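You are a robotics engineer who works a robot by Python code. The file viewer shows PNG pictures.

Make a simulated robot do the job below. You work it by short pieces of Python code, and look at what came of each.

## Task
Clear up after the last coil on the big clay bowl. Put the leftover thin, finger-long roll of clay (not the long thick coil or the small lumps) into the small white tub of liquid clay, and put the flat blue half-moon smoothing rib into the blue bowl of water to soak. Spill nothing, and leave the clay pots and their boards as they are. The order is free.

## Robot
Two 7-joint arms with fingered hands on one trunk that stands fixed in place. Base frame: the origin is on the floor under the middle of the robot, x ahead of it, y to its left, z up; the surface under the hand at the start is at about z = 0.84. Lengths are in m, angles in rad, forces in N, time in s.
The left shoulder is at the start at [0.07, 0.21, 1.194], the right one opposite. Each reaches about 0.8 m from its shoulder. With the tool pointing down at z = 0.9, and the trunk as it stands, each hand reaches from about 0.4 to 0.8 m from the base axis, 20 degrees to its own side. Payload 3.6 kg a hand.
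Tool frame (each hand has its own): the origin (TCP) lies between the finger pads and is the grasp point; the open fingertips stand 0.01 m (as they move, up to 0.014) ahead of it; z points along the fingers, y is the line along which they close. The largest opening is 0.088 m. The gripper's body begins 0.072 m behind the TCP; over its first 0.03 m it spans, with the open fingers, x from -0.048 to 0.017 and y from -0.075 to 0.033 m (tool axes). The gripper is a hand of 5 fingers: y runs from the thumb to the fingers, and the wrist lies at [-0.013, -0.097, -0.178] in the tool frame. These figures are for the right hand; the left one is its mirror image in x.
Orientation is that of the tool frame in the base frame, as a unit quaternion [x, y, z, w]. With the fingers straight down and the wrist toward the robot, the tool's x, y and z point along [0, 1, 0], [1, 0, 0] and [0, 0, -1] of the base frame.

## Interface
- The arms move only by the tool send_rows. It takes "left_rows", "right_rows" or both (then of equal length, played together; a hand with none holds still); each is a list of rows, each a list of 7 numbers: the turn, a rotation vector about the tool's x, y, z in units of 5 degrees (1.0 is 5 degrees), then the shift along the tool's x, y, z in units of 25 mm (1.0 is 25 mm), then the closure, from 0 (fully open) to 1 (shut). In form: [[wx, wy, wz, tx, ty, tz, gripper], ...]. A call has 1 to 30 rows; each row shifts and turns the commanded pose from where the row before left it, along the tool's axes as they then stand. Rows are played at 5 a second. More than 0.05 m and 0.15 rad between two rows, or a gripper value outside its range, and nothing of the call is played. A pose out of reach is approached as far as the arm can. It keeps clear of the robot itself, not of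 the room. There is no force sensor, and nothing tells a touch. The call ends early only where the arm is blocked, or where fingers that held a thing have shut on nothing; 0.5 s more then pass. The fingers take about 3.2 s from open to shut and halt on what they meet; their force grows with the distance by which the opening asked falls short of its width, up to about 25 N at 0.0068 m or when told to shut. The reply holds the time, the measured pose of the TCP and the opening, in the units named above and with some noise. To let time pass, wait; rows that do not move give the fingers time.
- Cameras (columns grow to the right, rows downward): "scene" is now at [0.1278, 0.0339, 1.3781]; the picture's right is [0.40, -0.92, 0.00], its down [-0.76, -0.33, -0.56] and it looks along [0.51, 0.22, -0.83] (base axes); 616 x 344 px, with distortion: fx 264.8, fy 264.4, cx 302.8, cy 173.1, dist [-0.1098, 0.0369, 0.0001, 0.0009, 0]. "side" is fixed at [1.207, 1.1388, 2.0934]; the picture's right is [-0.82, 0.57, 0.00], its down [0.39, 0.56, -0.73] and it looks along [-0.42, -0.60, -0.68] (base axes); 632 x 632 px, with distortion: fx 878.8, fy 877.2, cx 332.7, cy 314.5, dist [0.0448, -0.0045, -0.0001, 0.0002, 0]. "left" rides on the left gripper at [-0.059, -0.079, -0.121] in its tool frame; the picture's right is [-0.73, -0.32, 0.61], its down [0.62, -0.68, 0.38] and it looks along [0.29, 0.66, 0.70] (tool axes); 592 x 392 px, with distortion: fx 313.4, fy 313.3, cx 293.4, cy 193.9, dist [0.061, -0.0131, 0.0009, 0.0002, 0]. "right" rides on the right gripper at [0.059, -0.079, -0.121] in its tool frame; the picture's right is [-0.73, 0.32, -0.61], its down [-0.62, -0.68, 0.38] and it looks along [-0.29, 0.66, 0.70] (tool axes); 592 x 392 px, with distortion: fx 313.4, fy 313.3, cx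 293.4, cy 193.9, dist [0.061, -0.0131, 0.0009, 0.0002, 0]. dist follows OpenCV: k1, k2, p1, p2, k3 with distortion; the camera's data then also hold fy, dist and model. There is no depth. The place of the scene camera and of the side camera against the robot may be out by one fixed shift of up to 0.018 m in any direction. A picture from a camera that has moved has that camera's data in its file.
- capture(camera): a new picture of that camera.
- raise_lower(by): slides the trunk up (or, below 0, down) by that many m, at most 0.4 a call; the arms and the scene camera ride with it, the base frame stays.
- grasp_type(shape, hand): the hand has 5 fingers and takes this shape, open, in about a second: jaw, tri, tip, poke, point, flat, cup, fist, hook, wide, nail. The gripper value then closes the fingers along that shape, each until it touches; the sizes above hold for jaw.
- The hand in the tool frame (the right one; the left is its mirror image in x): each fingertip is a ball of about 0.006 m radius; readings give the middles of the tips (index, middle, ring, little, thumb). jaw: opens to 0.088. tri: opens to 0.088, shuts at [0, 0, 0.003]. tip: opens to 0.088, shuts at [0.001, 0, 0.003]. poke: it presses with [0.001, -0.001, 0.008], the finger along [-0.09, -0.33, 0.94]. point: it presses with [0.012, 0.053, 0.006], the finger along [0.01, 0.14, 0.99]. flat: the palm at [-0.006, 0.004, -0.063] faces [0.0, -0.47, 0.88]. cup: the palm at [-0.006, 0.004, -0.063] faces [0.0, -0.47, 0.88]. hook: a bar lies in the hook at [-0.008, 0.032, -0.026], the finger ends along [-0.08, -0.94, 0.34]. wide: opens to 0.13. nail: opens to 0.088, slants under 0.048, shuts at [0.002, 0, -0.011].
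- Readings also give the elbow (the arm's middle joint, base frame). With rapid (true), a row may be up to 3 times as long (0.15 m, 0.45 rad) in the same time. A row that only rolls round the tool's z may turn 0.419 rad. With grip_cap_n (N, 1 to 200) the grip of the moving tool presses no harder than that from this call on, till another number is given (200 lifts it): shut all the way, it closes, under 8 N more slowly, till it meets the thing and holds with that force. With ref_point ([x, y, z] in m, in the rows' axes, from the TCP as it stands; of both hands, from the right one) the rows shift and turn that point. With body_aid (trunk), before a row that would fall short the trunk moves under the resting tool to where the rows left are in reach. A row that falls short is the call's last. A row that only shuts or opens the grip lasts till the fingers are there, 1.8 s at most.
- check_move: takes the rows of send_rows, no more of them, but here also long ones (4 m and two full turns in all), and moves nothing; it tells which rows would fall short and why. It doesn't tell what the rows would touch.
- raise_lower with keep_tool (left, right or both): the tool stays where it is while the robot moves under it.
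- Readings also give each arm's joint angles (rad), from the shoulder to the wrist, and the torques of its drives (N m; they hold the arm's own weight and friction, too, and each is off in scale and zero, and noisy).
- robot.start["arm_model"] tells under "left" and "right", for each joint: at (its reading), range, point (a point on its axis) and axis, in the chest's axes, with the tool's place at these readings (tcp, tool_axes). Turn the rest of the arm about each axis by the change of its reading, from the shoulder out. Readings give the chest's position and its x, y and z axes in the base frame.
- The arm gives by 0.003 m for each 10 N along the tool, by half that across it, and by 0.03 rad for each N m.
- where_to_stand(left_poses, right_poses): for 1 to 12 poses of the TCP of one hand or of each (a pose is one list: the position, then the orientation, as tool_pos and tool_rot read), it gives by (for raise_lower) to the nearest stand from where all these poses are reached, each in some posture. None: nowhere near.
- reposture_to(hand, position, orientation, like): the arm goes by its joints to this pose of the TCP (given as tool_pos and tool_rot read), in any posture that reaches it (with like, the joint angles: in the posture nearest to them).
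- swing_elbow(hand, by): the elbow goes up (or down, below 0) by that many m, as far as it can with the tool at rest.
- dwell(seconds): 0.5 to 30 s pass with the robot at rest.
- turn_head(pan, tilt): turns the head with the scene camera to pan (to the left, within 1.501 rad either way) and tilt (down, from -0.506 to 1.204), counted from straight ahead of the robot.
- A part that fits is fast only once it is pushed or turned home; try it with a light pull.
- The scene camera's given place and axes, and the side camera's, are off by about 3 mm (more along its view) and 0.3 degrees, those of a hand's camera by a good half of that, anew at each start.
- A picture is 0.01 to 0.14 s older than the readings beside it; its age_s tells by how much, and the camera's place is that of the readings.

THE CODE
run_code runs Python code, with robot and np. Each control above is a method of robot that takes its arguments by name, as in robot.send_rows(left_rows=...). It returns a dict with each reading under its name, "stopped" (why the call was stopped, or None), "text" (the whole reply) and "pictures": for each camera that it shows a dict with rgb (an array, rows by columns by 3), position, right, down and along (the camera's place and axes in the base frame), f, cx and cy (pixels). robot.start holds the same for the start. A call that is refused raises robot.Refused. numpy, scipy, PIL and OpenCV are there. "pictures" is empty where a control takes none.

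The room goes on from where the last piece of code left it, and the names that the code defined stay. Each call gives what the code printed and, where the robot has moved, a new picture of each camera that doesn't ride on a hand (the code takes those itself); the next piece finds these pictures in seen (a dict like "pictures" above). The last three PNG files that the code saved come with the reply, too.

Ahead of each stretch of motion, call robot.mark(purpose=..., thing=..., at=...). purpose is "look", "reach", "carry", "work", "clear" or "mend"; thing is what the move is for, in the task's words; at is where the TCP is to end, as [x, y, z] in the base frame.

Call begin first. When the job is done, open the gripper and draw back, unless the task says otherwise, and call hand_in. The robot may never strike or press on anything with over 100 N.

Request:
begin()

```text
The code runs in /workdir/runs/start0.
time_s: 0.0
left_tool_pos: [0.4662, 0.345, 1.1481]
left_tool_rot: [0.707, 0.707, -0.001, 0.001]
left_width: 0.0877
left_shape: jaw
left_fingertips: [[-0.0041, 0.0495, 0.0022], [0.0088, 0.0497, 0.0036], [0.0231, 0.0493, -0.0003], [0.0358, 0.0473, -0.0166], [-0.0001, -0.0502, 0.0009]]
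left_joint angles: [-0.099, 1.939, 0.339, 2.065, 1.611, -1.059, 0.679]
left_joint torques: [5.49, 6.77, 8.05, -1.77, -0.14, 0.58, 0.08]
left_elbow: [0.1096, 0.4952, 1.3114]
right_tool_pos: [0.5658, -0.0492, 1.216]
right_tool_rot: [0.707, 0.707, 0.0, -0.001]
right_width: 0.088
right_shape: jaw
right_fingertips: [[0.0053, 0.0488, 0.0023], [-0.0091, 0.0501, 0.0034], [-0.0228, 0.0502, -0.0003], [-0.0372, 0.0479, -0.0157], [-0.0005, -0.0507, -0.0002]]
right_joint angles: [2.126, 0.429, -1.689, 1.553, -1.653, 1.412, -2.005]
right_joint torques: [12.87, -0.43, 5.43, -2.22, -0.33, -0.16, 0.03]
right_elbow: [0.3184, -0.3116, 1.3461]
trunk travel left (down, up): [-0.73, 0.21]
chest position: [0.0024, 0.0026, 1.1942]
chest axes: [[1.0, 0.0002, -0.0025], [-0.0002, 1.0, -0.0011], [0.0025, 0.0011, 1.0]]
head pan, tilt: [0.412, 0.977]
at 0 s; pictures: scene, side
```

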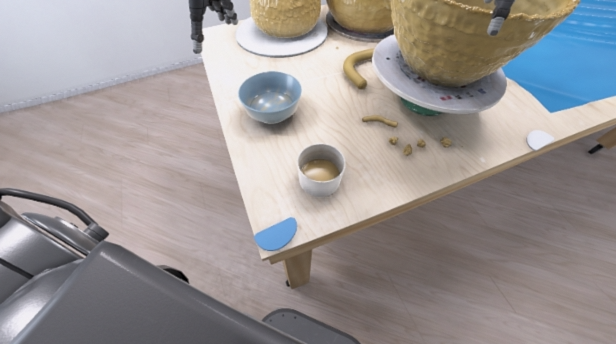

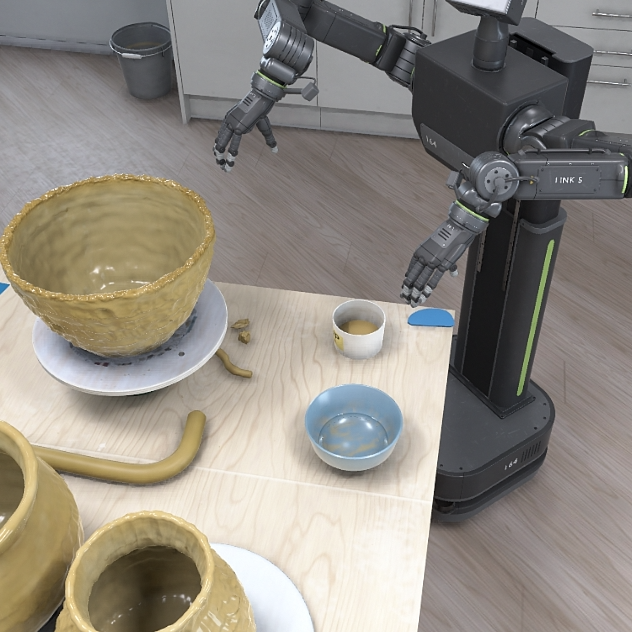

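```python
import numpy as np, cv2
from PIL import Image
S=robot.start
print(S.keys())
for k,v in S['pictures'].items():
    print(k,{a:(b if a!='rgb' else b.shape) for a,b in v.items()})
print(S['arm_model'])
pics={}
for c in ['scene','side','left','right']:
    r=robot.capture(camera=c); pics[c]=r['pictures'][c]
def save(p,name,box=None,s=2):
    im=Image.fromarray(p['rgb'])
    if box: im=im.crop(box)
    im=im.resize((int(im.width*s),int(im.height*s)),Image.BICUBIC); im.save(name)
save(pics['scene'],'a.png',(200,0,560,300),4)
save(pics['left'],'b.png',None,2)
save(pics['right'],'c.png',None,2)
```

```text
dict_keys(['stopped', 'text', 'time_s', 'left_tool_pos', 'left_tool_rot', 'left_width', 'left_shape', 'left_fingertips', 'left_joint angles', 'left_joint torques', 'left_elbow', 'right_tool_pos', 'right_tool_rot', 'right_width', 'right_shape', 'right_fingertips', 'right_joint angles', 'right_joint torques', 'right_elbow', 'trunk travel left (down, up)', 'chest position', 'chest axes', 'head pan, tilt', 'pictures', 'arm_model'])
scene {'position': array([0.1278, 0.0339, 1.3781]), 'right': array([ 0.3998, -0.9166,  0.    ]), 'down': array([-0.7613, -0.332 , -0.5569]), 'along': array([ 0.5105,  0.2227, -0.8305]), 'f': 264.8, 'cx': 302.8, 'cy': 173.1, 'fy': 264.4, 'dist': array([-1.098e-01,  3.690e-02,  1.000e-04,  9.000e-04,  0.000e+00]), 'model': 'radial', 'age_s': 0.124, 'rgb': (344, 616, 3)}
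right {'position': array([0.4873, 0.009 , 1.338 ]), 'right': array([ 0.3237, -0.7259,  0.6068]), 'down': array([-0.6812, -0.6239, -0.383 ]), 'along': array([ 0.6566, -0.2894, -0.6965]), 'f': 313.4, 'cx': 293.4, 'cy': 193.9, 'fy': 313.3, 'dist': array([ 0.061 , -0.0131,  0.0009,  0.0002,  0.    ]), 'model': 'radial', 'age_s': 0.122, 'rgb': (392, 592, 3)}
left {'position': array([0.3875, 0.2861, 1.2703]), 'right': array([-0.3224, -0.7271, -0.6062]), 'down': array([-0.6819,  0.6225, -0.384 ]), 'along': array([ 0.6565,  0.2896, -0.6965]), 'f': 313.4, 'cx': 293.4, 'cy': 193.9, 'fy': 313.3, 'dist': array([ 0.061 , -0.0131,  0.0009,  0.0002,  0.    ]), 'model': 'radial', 'age_s': 0.097, 'rgb': (392, 592, 3)}
side {'position': array([1.207 , 1.1388, 2.0934]), 'right': array([-0.8209,  0.571 ,  0.    ]), 'down': array([ 0.3895,  0.5599, -0.7314]), 'along': array([-0.4176, -0.6004, -0.682 ]), 'f': 878.8, 'cx': 332.7, 'cy': 314.5, 'fy': 877.2, 'dist': array([ 0.0448, -0.0045, -0.0001,  0.0002,  0.    ]), 'model': 'radial', 'age_s': 0.108, 'rgb': (632, 632, 3)}
{'left': {'at': [-0.09948, 1.93836, 0.33859, 2.0649, 1.61164, -1.05994, 0.67946], 'range': [[-1.15192, 2.96706], [-0.40143, 2.56563], [-2.56563, 2.56563], [0.03491, 2.51327], [-2.86234, 2.86234], [-1.41372, 1.41372], [-3.00197, 3.00197]], 'point': [[0.067, 0.1411, 0.0005], [0.067, 0.209, 0.0005], [0.0702, 0.2949, 0.0335], [0.1059, 0.4917, 0.1169], [0.1981, 0.4629, 0.131], [0.3638, 0.3545, 0.1351], [0.397, 0.3545, 0.0914]], 'axis': [[0.0, -1.0, -0.0011], [0.9953, 0.0001, -0.0969], [-0.0348, -0.9328, -0.3586], [0.2452, 0.3399, -0.9079], [-0.8364, 0.5477, -0.0209], [-0.4997, -0.7778, -0.3812], [-0.6053, -0.0012, 0.796]], 'slides': [False, False, False, False, False, False, False], 'tcp': [0.4614, 0.3421, -0.0423], 'tool_axes': [[-0.0006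, 1.0, 0.001], [1.0, 0.0006, 0.0043], [0.0043, 0.001, -1.0]]}, 'right': {'at': [2.12616, 0.43022, -1.68965, 1.55299, -1.653, 1.41197, -2.00608], 'range': [[-1.15192, 2.96706], [-0.40143, 2.56563], [-2.56563, 2.56563], [0.03491, 2.51327], [-2.86234, 2.86234], [-1.41372, 1.41372], [-3.00197, 3.00197]], 'point': [[0.067, -0.1436, 0.0002], [0.067, -0.2116, 0.0001], [0.138, -0.25, 0.0443], [0.3156, -0.3134, 0.151], [0.3777, -0.2426, 0.1769], [0.4624, -0.0654, 0.2023], [0.4957, -0.0653, 0.1585]], 'axis': [[0.0, -1.0, -0.0011], [0.5294, 0.0009, -0.8484], [0.7711, -0.4175, 0.4807], [-0.4837, 0.1068, 0.8687], [0.4276, 0.8948, 0.1281], [-0.7214, 0.4232, -0.5482], [0.6056, 0.0013, -0.7958]], 'slides': [False, False, False, False, False, False, False], 'tcp': [0.5601, -0.0525, 0.0249], 'tool_axes': [[0.0006, 1.0, 0.0021], [1.0, -0.0006, 0.0047], [0.0047, 0.0021, -1.0]]}}
at 0 s; pictures: a.png, b.png, c.png
```

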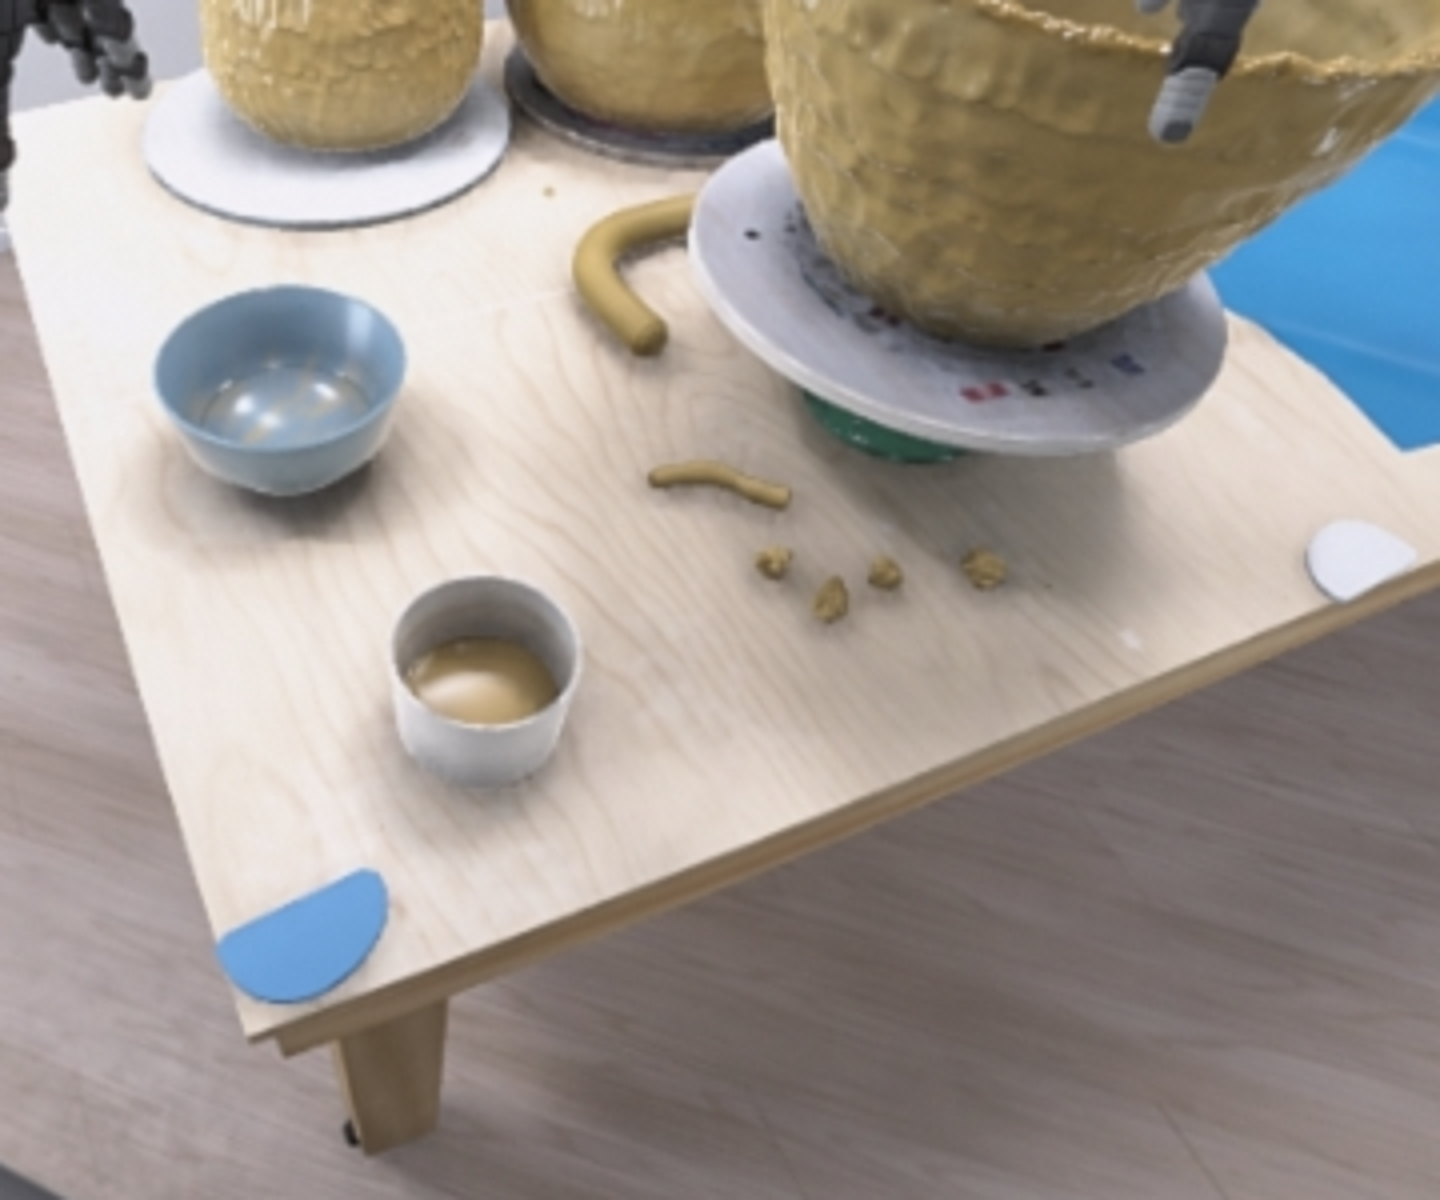

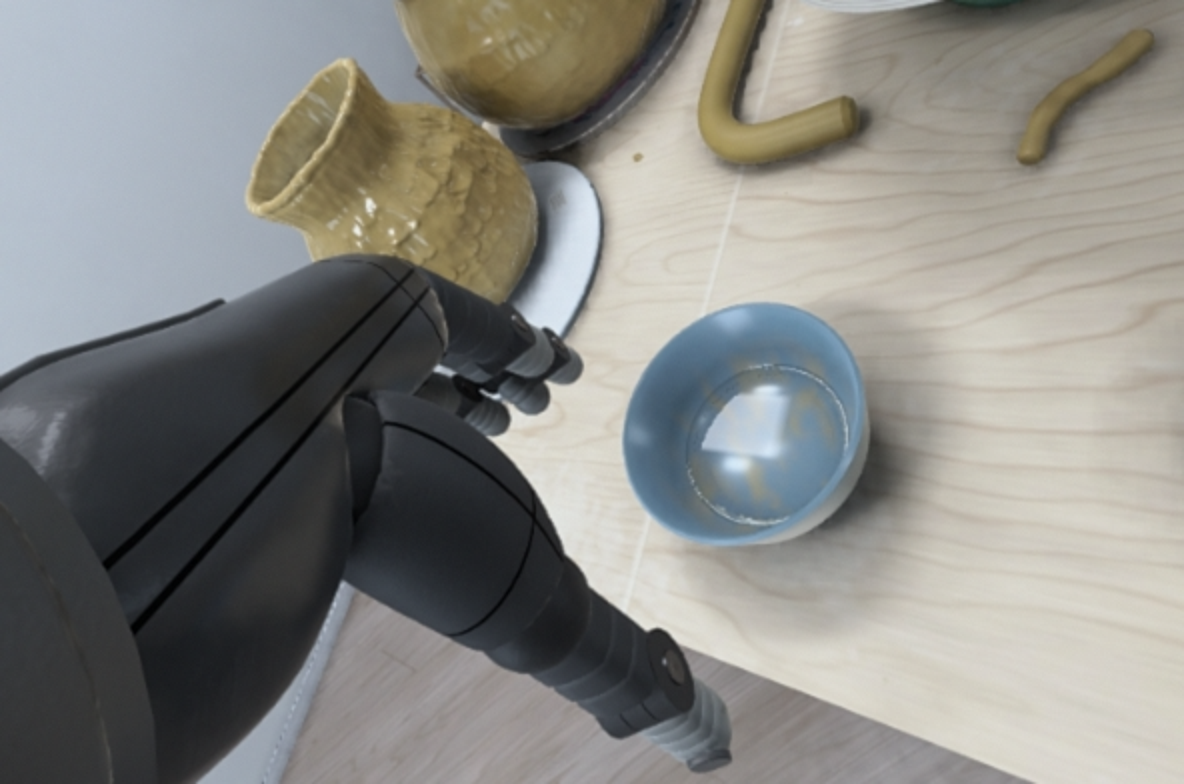

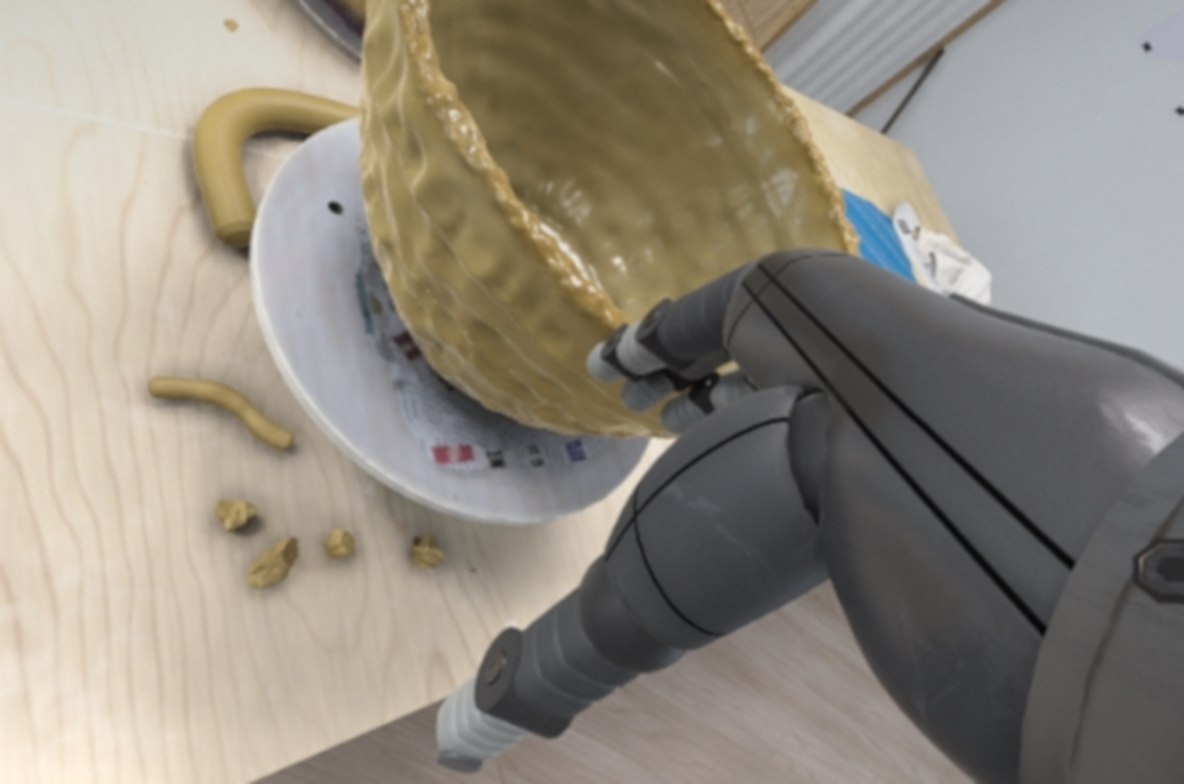

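```python
from scipy.spatial.transform import Rotation as Rot
from scipy.optimize import least_squares
np.set_printoptions(precision=4,suppress=True,linewidth=150)
def KD(p): return np.array([[p['f'],0,p['cx']],[0,p['fy'],p['cy']],[0,0,1]]),np.array(p['dist'],float)
def ray(p,uv):
    K,D=KD(p)
    x=cv2.undistortPointsIter(np.array([[uv]],float),K,D,None,None,(3,100,1e-10))[0,0]
    d=x[0]*np.array(p['right'])+x[1]*np.array(p['down'])+np.array(p['along'])
    return np.array(p['position']),d/np.linalg.norm(d)
def onz(p,uv,z):
    o,d=ray(p,uv); return o+d*(z-o[2])/d[2]
def proj(p,X):
    X=np.atleast_2d(np.array(X,float))-p['position']
    Rm=np.array([p['right'],p['down'],p['along']]); K,D=KD(p)
    return cv2.projectPoints(X@Rm.T,np.zeros(3),np.zeros(3),K,D)[0][:,0]
def tri(obs):
    A=np.zeros((3,3));b=np.zeros(3)
    for p,uv in obs:
        o,d=ray(p,uv);M=np.eye(3)-np.outer(d,d);A+=M;b+=M@o
    X=np.linalg.solve(A,b)
    return X,[np.round(proj(p,X)[0]-uv,1) for p,uv in obs]
def px(u,v,box=(0,0),s=2): return ((u+.5)/s-.5+box[0],(v+.5)/s-.5+box[1])
L,R_,SC,SD=pics['left'],pics['right'],pics['scene'],pics['side']
for n,l,r,s in [('endA',(1029,154),(158,387),(657,477)),('endB',(1142,39),(284,439),(782,496)),('dot',(637,157),(231,25),(549,191))]:
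    print(n,tri([(L,px(*l)),(R_,px(*r))]))
    print(n,tri([(L,px(*l)),(R_,px(*r)),(SC,px(*s,(200,0),4))]), onz(SC,px(*s,(200,0),4),0.845))
save(SD,'a.png',(280,270,480,490),5)
save(SD,'b.png',(0,150,320,500),3)
save(SC,'c.png',(235,195,325,275),12)
```

```text
endA (array([0.6848, 0.0973, 0.8472]), [array([0.5, 0.2]), array([ 0.2, -0.4])])
endA (array([0.685 , 0.0953, 0.8502]), [array([ 1.5, -2.5]), array([ 2. , -0.5]), array([-1.8,  0.7])]) [0.6953 0.0921 0.845 ]
endB (array([0.7006, 0.0122, 0.8513]), [array([-0.9, -0.2]), array([-0.2,  0.7])])
endB (array([0.7016, 0.01  , 0.8526]), [array([ 0.3, -2.6]), array([1.7, 0.8]), array([-1.8,  0.5])]) [0.7141 0.0053 0.845 ]
dot (array([1.0097, 0.289 , 0.8438]), [array([0.1, 0.1]), array([ 0. , -0.1])])
dot (array([1.0079, 0.2865, 0.8477]), [array([ 0.3, -1.5]), array([ 1.1, -0.4]), array([-1.2,  0.8])]) [1.0196 0.2857 0.845 ]
at 0 s; pictures: a.png, b.png, c.png
```

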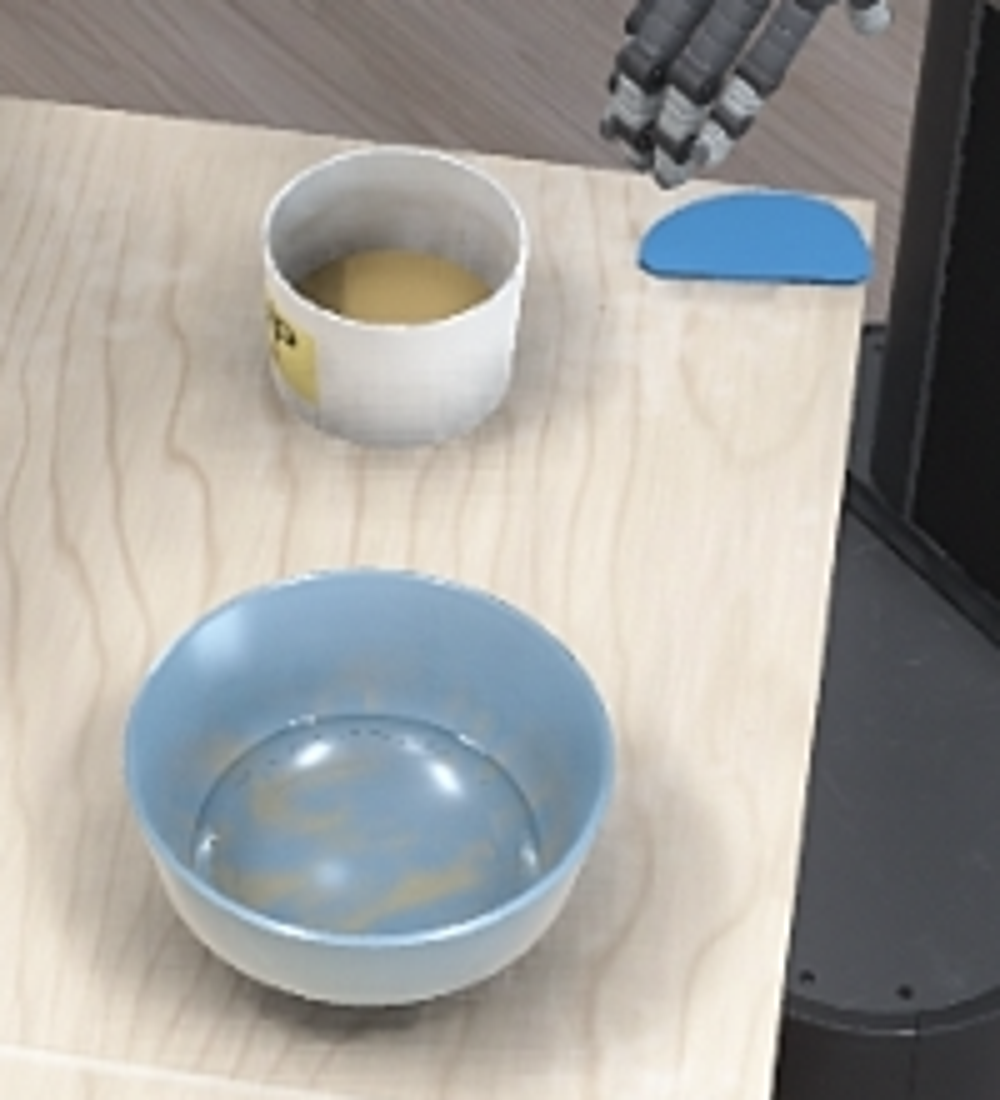

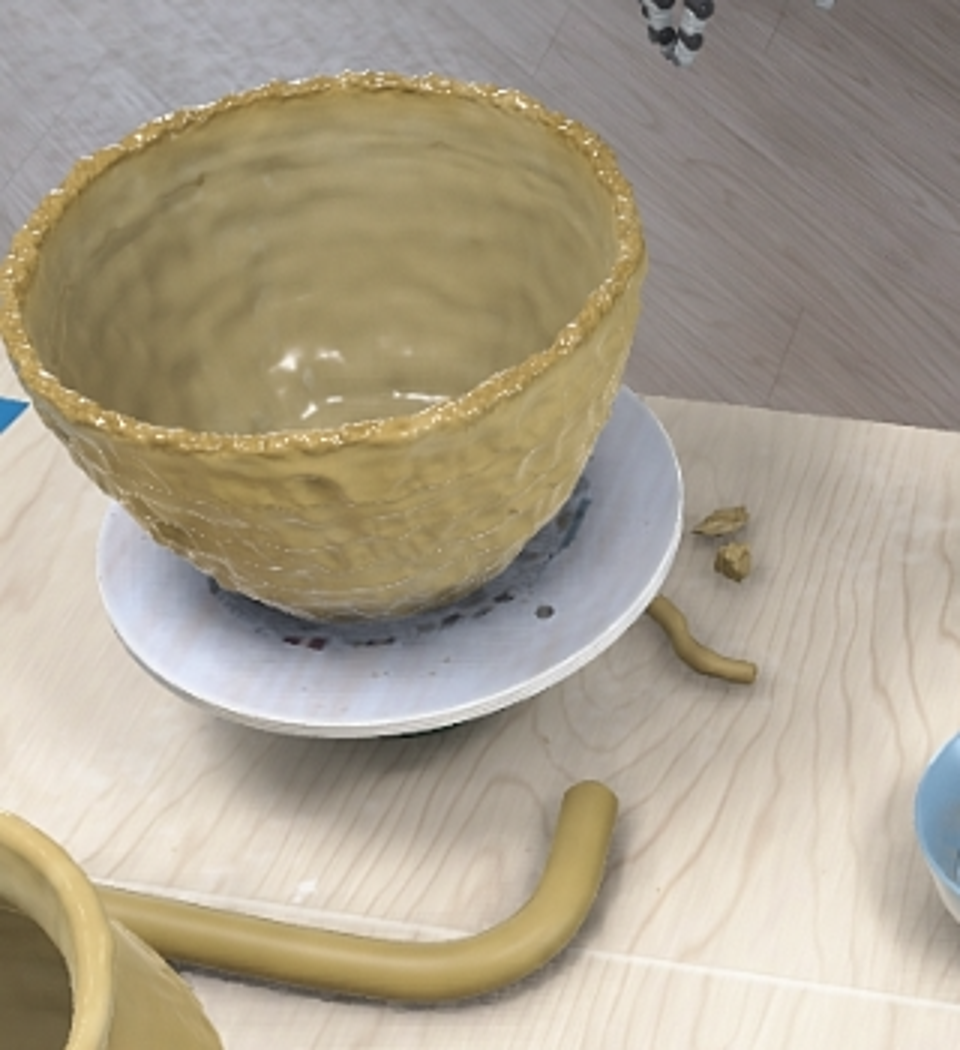

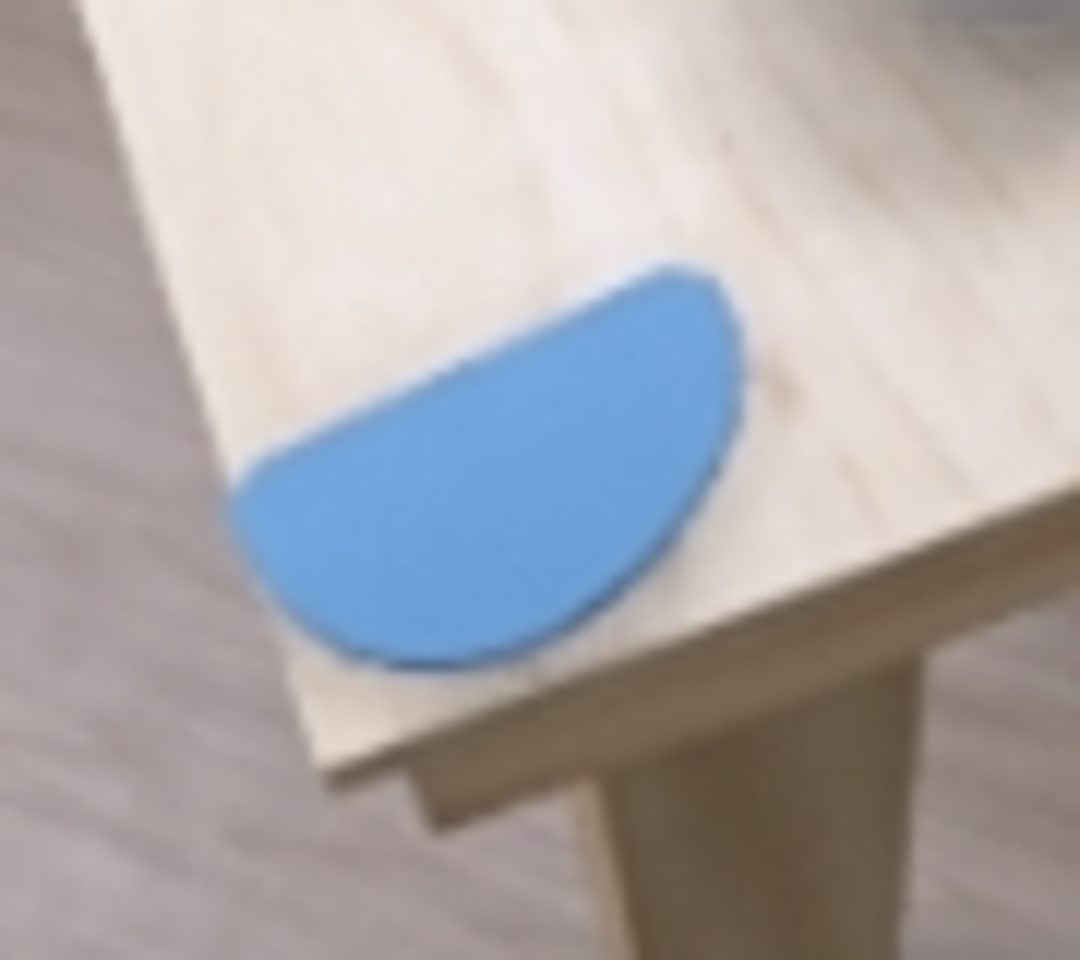

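```python
sc4=lambda u,v:px(u,v,(200,0),4)
sd5=lambda u,v:px(u,v,(280,270),5)
sd3=lambda u,v:px(u,v,(0,150),3)
sc12=lambda u,v:px(u,v,(235,195),12)
pts={
'endA':[('left',px(1029,154)),('right',px(158,387)),('scene',sc4(657,477)),('side',sd3(749,673))],
'endB':[('left',px(1142,39)),('right',px(284,439)),('scene',sc4(782,496))],
'dot':[('left',px(637,157)),('right',px(231,25)),('scene',sc4(549,191))],
'hole':[('right',px(335,207)),('scene',sc4(752,233)),('side',sd3(544,611))],
'lump1':[('right',px(236,515)),('scene',sc4(773,562)),('side',sd3(733,561))],
'lump2':[('right',px(273,563)),('scene',sc4(831,599)),('side',sd3(724,521))],
'corner':[('scene',sc12(320,775)),('side',sd5(876,201))],
'ribR':[('scene',sc12(695,268)),('side',sd5(641,264))],
'ribL':[('scene',sc12(232,495)),('side',sd5(870,276))],
}
circ={
'tub':[('scene',sc4(*q)) for q in [(391,650),(420,596),(485,574),(550,598),(581,655),(555,708),(490,729),(420,705)]]+[('side',sd5(*q)) for q in [(263,235),(300,173),(393,145),(490,175),(528,240),(490,305),(400,329),(300,300)]],
'blue':[('scene',sc4(*q)) for q in [(154,375),(200,309),(290,285),(370,306),(406,360),(365,425),(270,454),(190,433)]]+[('side',sd5(*q)) for q in [(124,755),(200,620),(365,567),(540,620),(617,760),(545,895),(370,947),(195,893)]]+[('left',px(*q)) for q in [(623,440),(665,347),(765,302),(840,337),(867,420),(820,505),(725,546),(650,515)]],
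'board':[('scene',sc4(*q)) for q in [(692,230),(730,160),(740,315),(850,395),(1030,443),(1170,415),(1226,330)]]+[('side',sd3(*q)) for q in [(98,565),(150,665),(340,726),(520,690),(640,600),(683,490),(650,410)]]+[('right',px(*q)) for q in [(257,260),(290,160),(290,370),(380,465),(520,517),(620,485)]],
'big':[('side',sd3(*q)) for q in [(10,290),(90,165),(350,82),(560,125),(636,235),(560,350),(400,425),(240,443),(80,405)]]+[('right',px(*q)) for q in [(412,10),(455,120),(520,215),(600,305),(850,235),(800,130),(730,20)]]+[('scene',sc4(*q)) for q in [(1000,8),(1100,45),(1300,66),(1420,62)]],
}
names=list(pts);cn=list(circ)
def shifted(x):
    P=dict(pics)
    for i,c in enumerate(['scene','side','left','right']):
        p=dict(pics[c]);p['position']=p['position']+x[6*i:6*i+3]
        Rm=Rot.from_rotvec(x[6*i+3:6*i+6])
        for k in ['right','down','along']:p[k]=Rm.apply(np.array(p[k]))
        P[c]=p
    return P
def res(x):
    P=shifted(x);r=[]
    for i,(a,b) in enumerate([(.01,.005),(.01,.005),(.002,.004),(.002,.004)]):
        r+=list(x[6*i:6*i+3]/a*.6)+list(x[6*i+3:6*i+6]/b*.6)
    for i,n in enumerate(names):
        X=x[24+3*i:27+3*i]
        for c,uv in pts[n]: r+=list(proj(P[c],X)[0]-uv)
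    o=24+3*len(names)
    for i,n in enumerate(cn):
        C=x[o+4*i:o+4*i+4]
        for c,uv in circ[n]:
            X=onz(P[c],uv,C[2]); r.append((np.linalg.norm(X[:2]-C[:2])-C[3])/(.008 if n=='big' else .002))
    zt=x[-1]
    for n,h in [('dot',.001),('corner',0),('endA',.006),('endB',.006),('ribR',.003),('ribL',.003)]:
        r.append((x[26+3*names.index(n)]-zt-h)/.002)
    return np.array(r)
x0=np.r_[np.zeros(24),np.concatenate([tri([(pics[c],uv) for c,uv in pts[n]])[0] for n in names]),[.45,.13,.92,.05],[.55,.33,.92,.08],[.85,0,.95,.17],[.85,0,1.15,.18],.842]
sol=least_squares(res,x0);x=sol.x
print(x[:24].reshape(4,6),np.std(sol.fun),x[-1])
for i,n in enumerate(names):print(n,x[24+3*i:27+3*i])
o=24+3*len(names);CI={}
for i,n in enumerate(cn):CI[n]=x[o+4*i:o+4*i+4];print(n,CI[n])
PC=shifted(x);camfix=x[:24].reshape(4,6).copy();ZT=x[-1]
print('rib');
for q in [(232,495),(265,460),(460,363),(660,267),(710,275),(745,370),(715,470),(640,565),(550,630),(440,660),(340,650),(265,590)]: print(onz(PC['scene'],sc12(*q),ZT+.003))
print('roll')
for q in [(1029,154),(1037,125),(1058,98),(1085,81),(1115,62),(1142,39)]: print(onz(PC['left'],px(*q),ZT+.006))
print('edges')
for q in [(75,0),(320,775),(1078,487)]: print(onz(PC['scene'],sc12(*q),ZT))
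```

```text
[[ 0.0059  0.0086 -0.0034 -0.0023  0.0066 -0.0012]
 [ 0.0022  0.0015 -0.0019  0.0024 -0.0011  0.0034]
 [ 0.0003 -0.0007 -0.0001  0.0005 -0.0005  0.0011]
 [-0.0006  0.0003  0.0003  0.0016 -0.0004 -0.0018]] 0.39647270319718636 0.8440773657417049
endA [0.6838 0.098  0.8499]
endB [0.7007 0.0123 0.8513]
dot [1.0092 0.2889 0.8449]
hole [0.8085 0.088  0.9708]
lump1 [0.6392 0.004  0.8502]
lump2 [ 0.6251 -0.0357  0.8492]
corner [0.2331 0.1769 0.8433]
ribR [0.3408 0.1561 0.8472]
ribL [0.2686 0.2132 0.8469]
tub [0.4561 0.1399 0.9128 0.0517]
blue [0.6181 0.3495 0.9165 0.085 ]
board [ 0.8446 -0.0434  0.9687  0.1759]
big [ 0.8492 -0.0469  1.1751  0.1684]
rib
[0.2688 0.2127 0.8471]
[0.2768 0.2106 0.8471]
[0.3069 0.1875 0.8471]
[0.3379 0.1628 0.8471]
[0.3401 0.1539 0.8471]
[0.3259 0.1407 0.8471]
[0.3069 0.1379 0.8471]
[0.2861 0.1425 0.8471]
[0.2696 0.1517 0.8471]
[0.2574 0.1664 0.8471]
[0.2521 0.1827 0.8471]
[0.2561 0.1993 0.8471]
roll
[0.684  0.0985 0.8501]
[0.6988 0.0811 0.8501]
[0.7057 0.0612 0.8501]
[0.7029 0.0456 0.8501]
[0.7    0.0288 0.8501]
[0.7012 0.0111 0.8501]
edges
[0.3441 0.2895 0.8441]
[0.2324 0.1765 0.8441]
[0.3302 0.0791 0.8441]
at 0 s; pictures: none, as the robot has not moved
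```

```python
def pose(r,h='left'): return np.array(r[h+'_tool_pos']),Rot.from_quat(r[h+'_tool_rot'])
def overlay(p,name,box,s,polys=(),dots=()):
    im=np.array(Image.fromarray(p['rgb']).crop(box).resize((int((box[2]-box[0])*s),int((box[3]-box[1])*s)),Image.BICUBIC))
    f=lambda X:((proj(p,X)-box[:2]+.5)*s-.5)
    for X,c in polys: cv2.polylines(im,[np.round(f(X)).astype(np.int32)],False,c,1,cv2.LINE_AA)
    for X,c in dots:
        for q in f(X): cv2.circle(im,(int(round(q[0])),int(round(q[1]))),3,c,-1)
    Image.fromarray(im).save(name)
for h,box,nm in [('right',(195,20,335,185),'a.png'),('left',(385,150,525,315),'b.png')]:
    t,Rm=pose(S,h);pl=[]
    for z in np.arange(0,-.181,-.03): pl.append((t+Rm.apply([[0,-.12,z],[0,.06,z]]),(255,0,0)))
    for y in np.arange(-.12,.061,.03): pl.append((t+Rm.apply([[0,y,0],[0,y,-.18]]),(0,255,0) if abs(y)>1e-6 else (0,0,255)))
    overlay(PC['side'],nm,box,7,pl,[(t+Rm.apply(S[h+'_fingertips']),(255,255,0)),([pics[h]['position']],(255,0,255))])
# top-down map
def topdown(p,z,x0,x1,y0,y1,res):
    xs=np.arange(x1,x0,-res);ys=np.arange(y1,y0,-res)
    X,Y=np.meshgrid(xs,ys,indexing='ij')
    uv=proj(p,np.c_[X.ravel(),Y.ravel(),np.full(X.size,z)]).reshape(*X.shape,2).astype(np.float32)
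    im=cv2.remap(p['rgb'],uv[...,0],uv[...,1],cv2.INTER_CUBIC)
    g=im.copy()
    for xx in np.arange(np.ceil(x0/.02)*.02,x1,.02):
        i=int(round((x1-xx)/res));cv2.line(g,(0,i),(g.shape[1],i),(255,0,0),1);cv2.putText(g,'%.2f'%xx,(0,i-2),0,.4,(0,0,0),1)
    for yy in np.arange(np.ceil(y0/.02)*.02,y1,.02):
        j=int(round((y1-yy)/res));cv2.line(g,(j,0),(j,g.shape[0]),(255,0,0),1);cv2.putText(g,'%.2f'%yy,(j+2,12),0,.4,(0,0,0),1)
    return cv2.addWeighted(im,.4,g,.6,0)
Image.fromarray(np.vstack([topdown(PC[c],ZT+.006,.66,.73,-.01,.125,.0002) for c in ['left','right','scene']])).save('c.png')
```

```text
at 0 s; pictures: a.png, b.png, c.png
```

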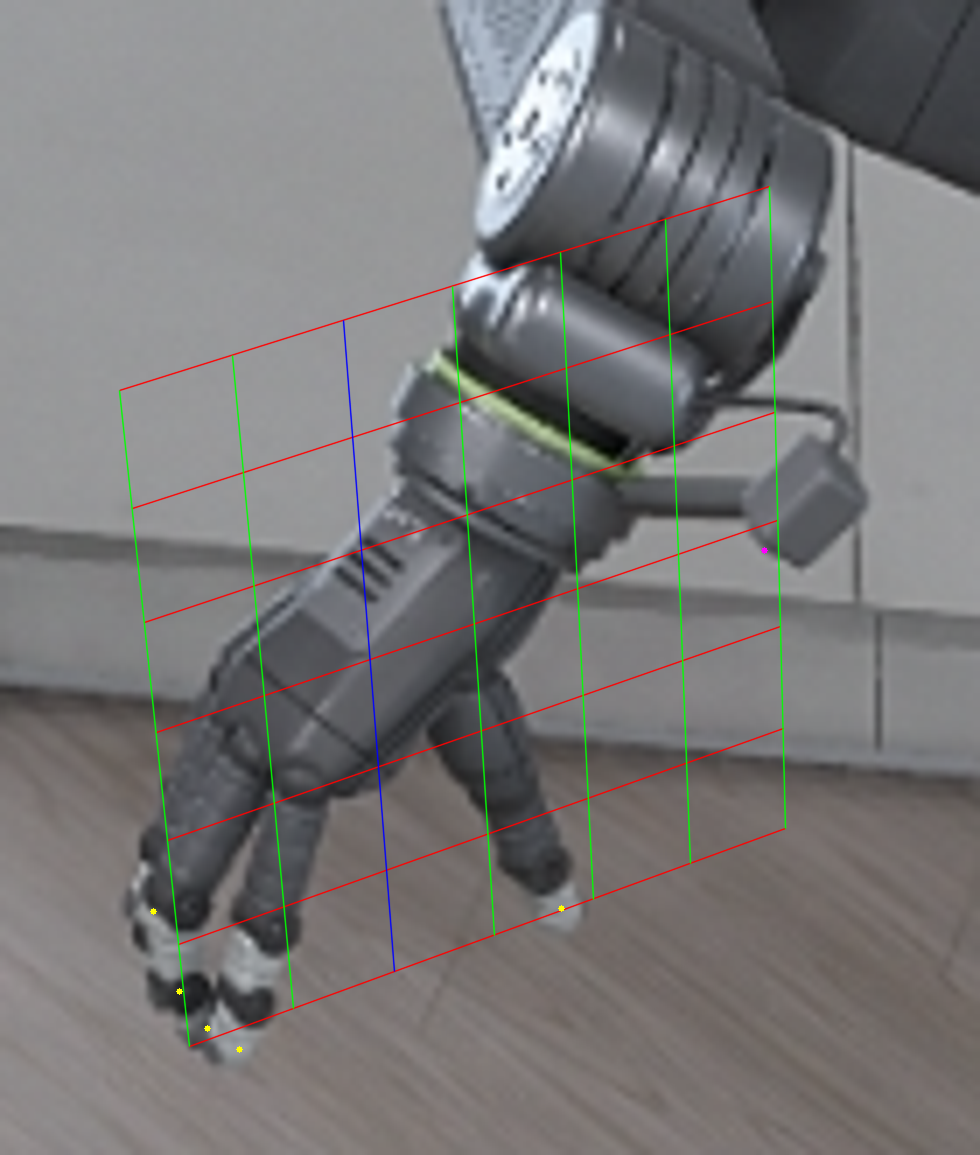

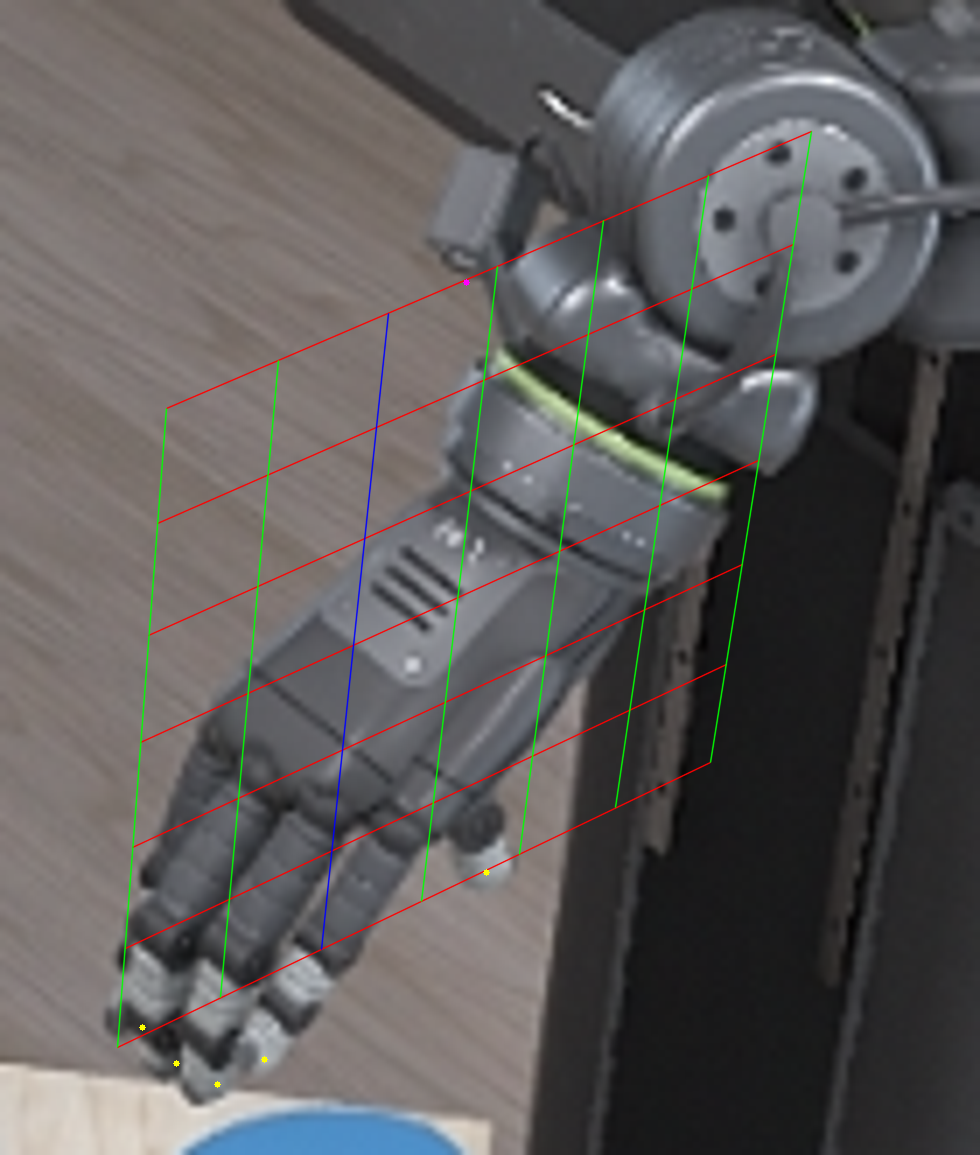

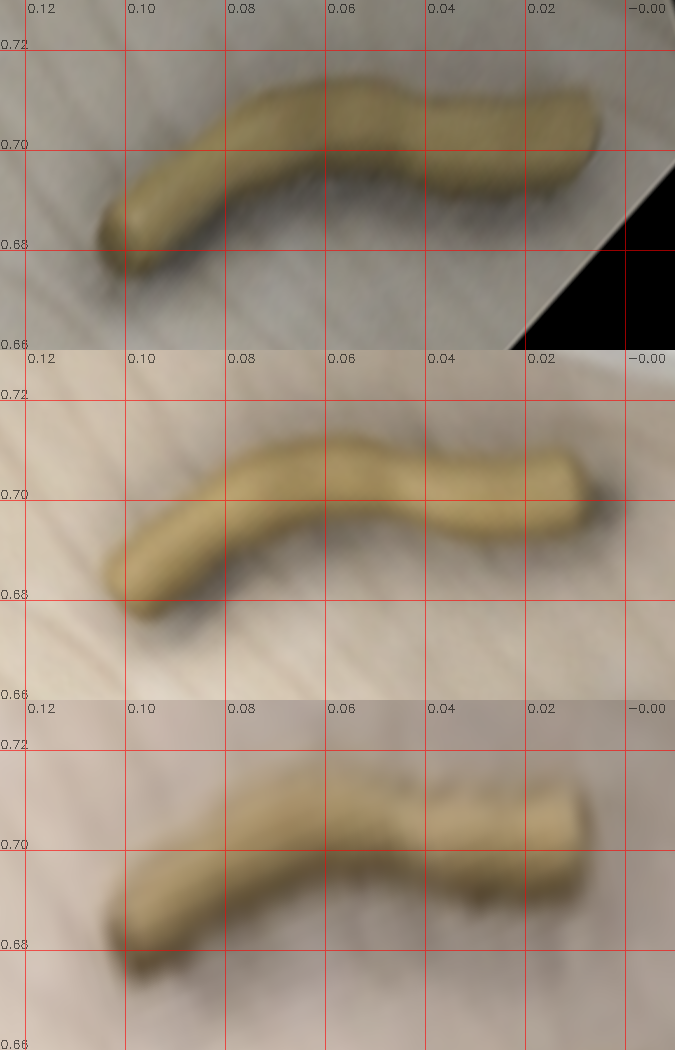

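```python
from scipy.spatial.transform import Slerp, RotationSpline
from scipy.interpolate import CubicSpline, PchipInterpolator
R0=Rot.from_matrix(np.array([[0,1,0],[1,0,0],[0,0,-1.]]).T)
def ori(yaw,pitch=0,roll=0):
    # pitch>0: fingers lean toward tool +y (wrist back and down); roll>0: fingers lean toward tool +x
    return Rot.from_euler('z',yaw,degrees=True)*R0*Rot.from_euler('x',-pitch,degrees=True)*Rot.from_euler('y',roll,degrees=True)
def mkrows(p,Rm,poses):
    rows=[]
    for q,Q,g in poses:
        q=np.array(q,float)
        rows.append([float(v) for v in np.r_[np.degrees((Rm.inv()*Q).as_rotvec())/5,Rm.inv().apply(q-p)/.025,g]]);p,Rm=q,Q
    return rows
AM=S['arm_model']['left']
def fk(q,chest=np.array(S['chest position']),A=AM):
    Rm=np.eye(3);t=np.zeros(3);P=[]
    for i in range(7):
        a=np.array(A['axis'][i]);p=np.array(A['point'][i]);P.append(Rm@p+t)
        Ri=Rot.from_rotvec(a/np.linalg.norm(a)*(q[i]-A['at'][i])).as_matrix()
        t=t+Rm@(p-Ri@p);Rm=Rm@Ri
    C=np.array(S['chest axes']).T
    return C@(Rm@A['tcp']+t)+chest,Rot.from_matrix(C@Rm@np.array(A['tool_axes']).T),np.array(P)@C.T+chest
def ik(p,Q,q0):
    lo,hi=np.array(AM['range']).T
    def f(q):
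        a,b,_=fk(q);return np.r_[(a-p)*100,(Q.inv()*b).as_rotvec()*20,(q-q0)*.1]
    s=least_squares(f,np.clip(q0,lo+1e-3,hi-1e-3),bounds=(lo,hi));return s.x,np.abs(s.fun[:6]).max()
plan=[([.63,.115,.92],ori(8,14),.7),([.7045,.066,.845],ori(8,14),.7),([.63,.115,.92],ori(0,14),.7),([.456,.14,.99],ori(-75,0,45),.7),([.456,.14,.92],ori(-75,0,45),.7),([.44,.16,.99],ori(-80,0,40),.7),([.30,.175,.90],ori(-128),.7),([.29,.17,.845],ori(-128),.7),([.33,.22,.98],ori(-120),.7),([.618,.35,.97],ori(-50),.7),([.618,.35,.885],ori(-50),.7)]
q=np.array(S['left_joint angles'])
for p,Q,g in plan:
    q,e=ik(np.array(p),Q,q);print(p,q.round(2),round(e,3),fk(q)[2][3].round(3),fk(q)[2][5].round(3))
r=robot.check_move(left_rows=mkrows(*pose(S),plan));print(r['text'])
```

```text
[0.63, 0.115, 0.92] [-1.15  2.57  0.7   1.85  0.58 -0.74  2.02] 3.796 [0.323 0.363 1.283] [0.466 0.179 1.106]
[0.7045, 0.066, 0.845] [-1.15  2.57  0.63  1.76  0.46 -0.53  2.12] 10.43 [0.322 0.364 1.281] [0.483 0.204 1.096]
[0.63, 0.115, 0.92] [-1.15  2.57  0.68  1.83  0.51 -0.64  1.98] 3.364 [0.323 0.363 1.282] [0.469 0.186 1.102]
[0.456, 0.14, 0.99] [-0.78  2.57  0.32  2.45 -0.17 -0.73  1.32] 0.0 [0.274 0.371 1.361] [0.318 0.203 1.125]
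[0.456, 0.14, 0.92] [-1.08  2.57  0.36  2.35 -0.31 -0.86  1.31] 0.0 [0.314 0.37  1.295] [0.318 0.203 1.055]
[0.44, 0.16, 0.99] [-0.68  2.45  0.22  2.45 -0.29 -0.49  1.34] 0.0 [0.242 0.403 1.362] [0.32  0.237 1.134]
[0.3, 0.175, 0.9] [-0.94  2.52  0.27  2.2  -0.34  0.56  1.05] 0.001 [0.29  0.385 1.322] [0.37  0.244 1.078]
[0.29, 0.17, 0.845] [-1.14  2.55  0.3   2.14 -0.37  0.44  1.01] 0.0 [0.316 0.377 1.277] [0.36  0.239 1.023]
[0.33, 0.22, 0.98] [-0.6   2.41  0.13  2.16 -0.27  0.82  1.1 ] 0.0 [0.223 0.414 1.368] [0.389 0.298 1.158]
[0.618, 0.35, 0.97] [-1.12  2.51  0.28  1.06  0.16  0.79  1.66] 0.001 [0.308 0.386 1.28 ] [0.565 0.432 1.148]
[0.618, 0.35, 0.885] [-1.15  2.57  0.11  1.24  0.57  0.56  1.29] 1.885 [0.318 0.376 1.273] [0.534 0.418 1.08 ]
left hand would fall short: row 1, 2, 3, 4, 11 (row 1: joint 1, 2 at its end (1 is at the shoulder); short by 0.077 m and 0.052 rad; another posture of the arm reaches the last pose; with body_aid the robot looks for a place from which the rows are in reach)
left fingertips at the last pose, as now bent (base frame): [[0.645, 0.309, 0.885], [0.657, 0.317, 0.884], [0.667, 0.326, 0.887], [0.676, 0.336, 0.903], [0.585, 0.388, 0.886]]
at 0 s; pictures: scene, side
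```

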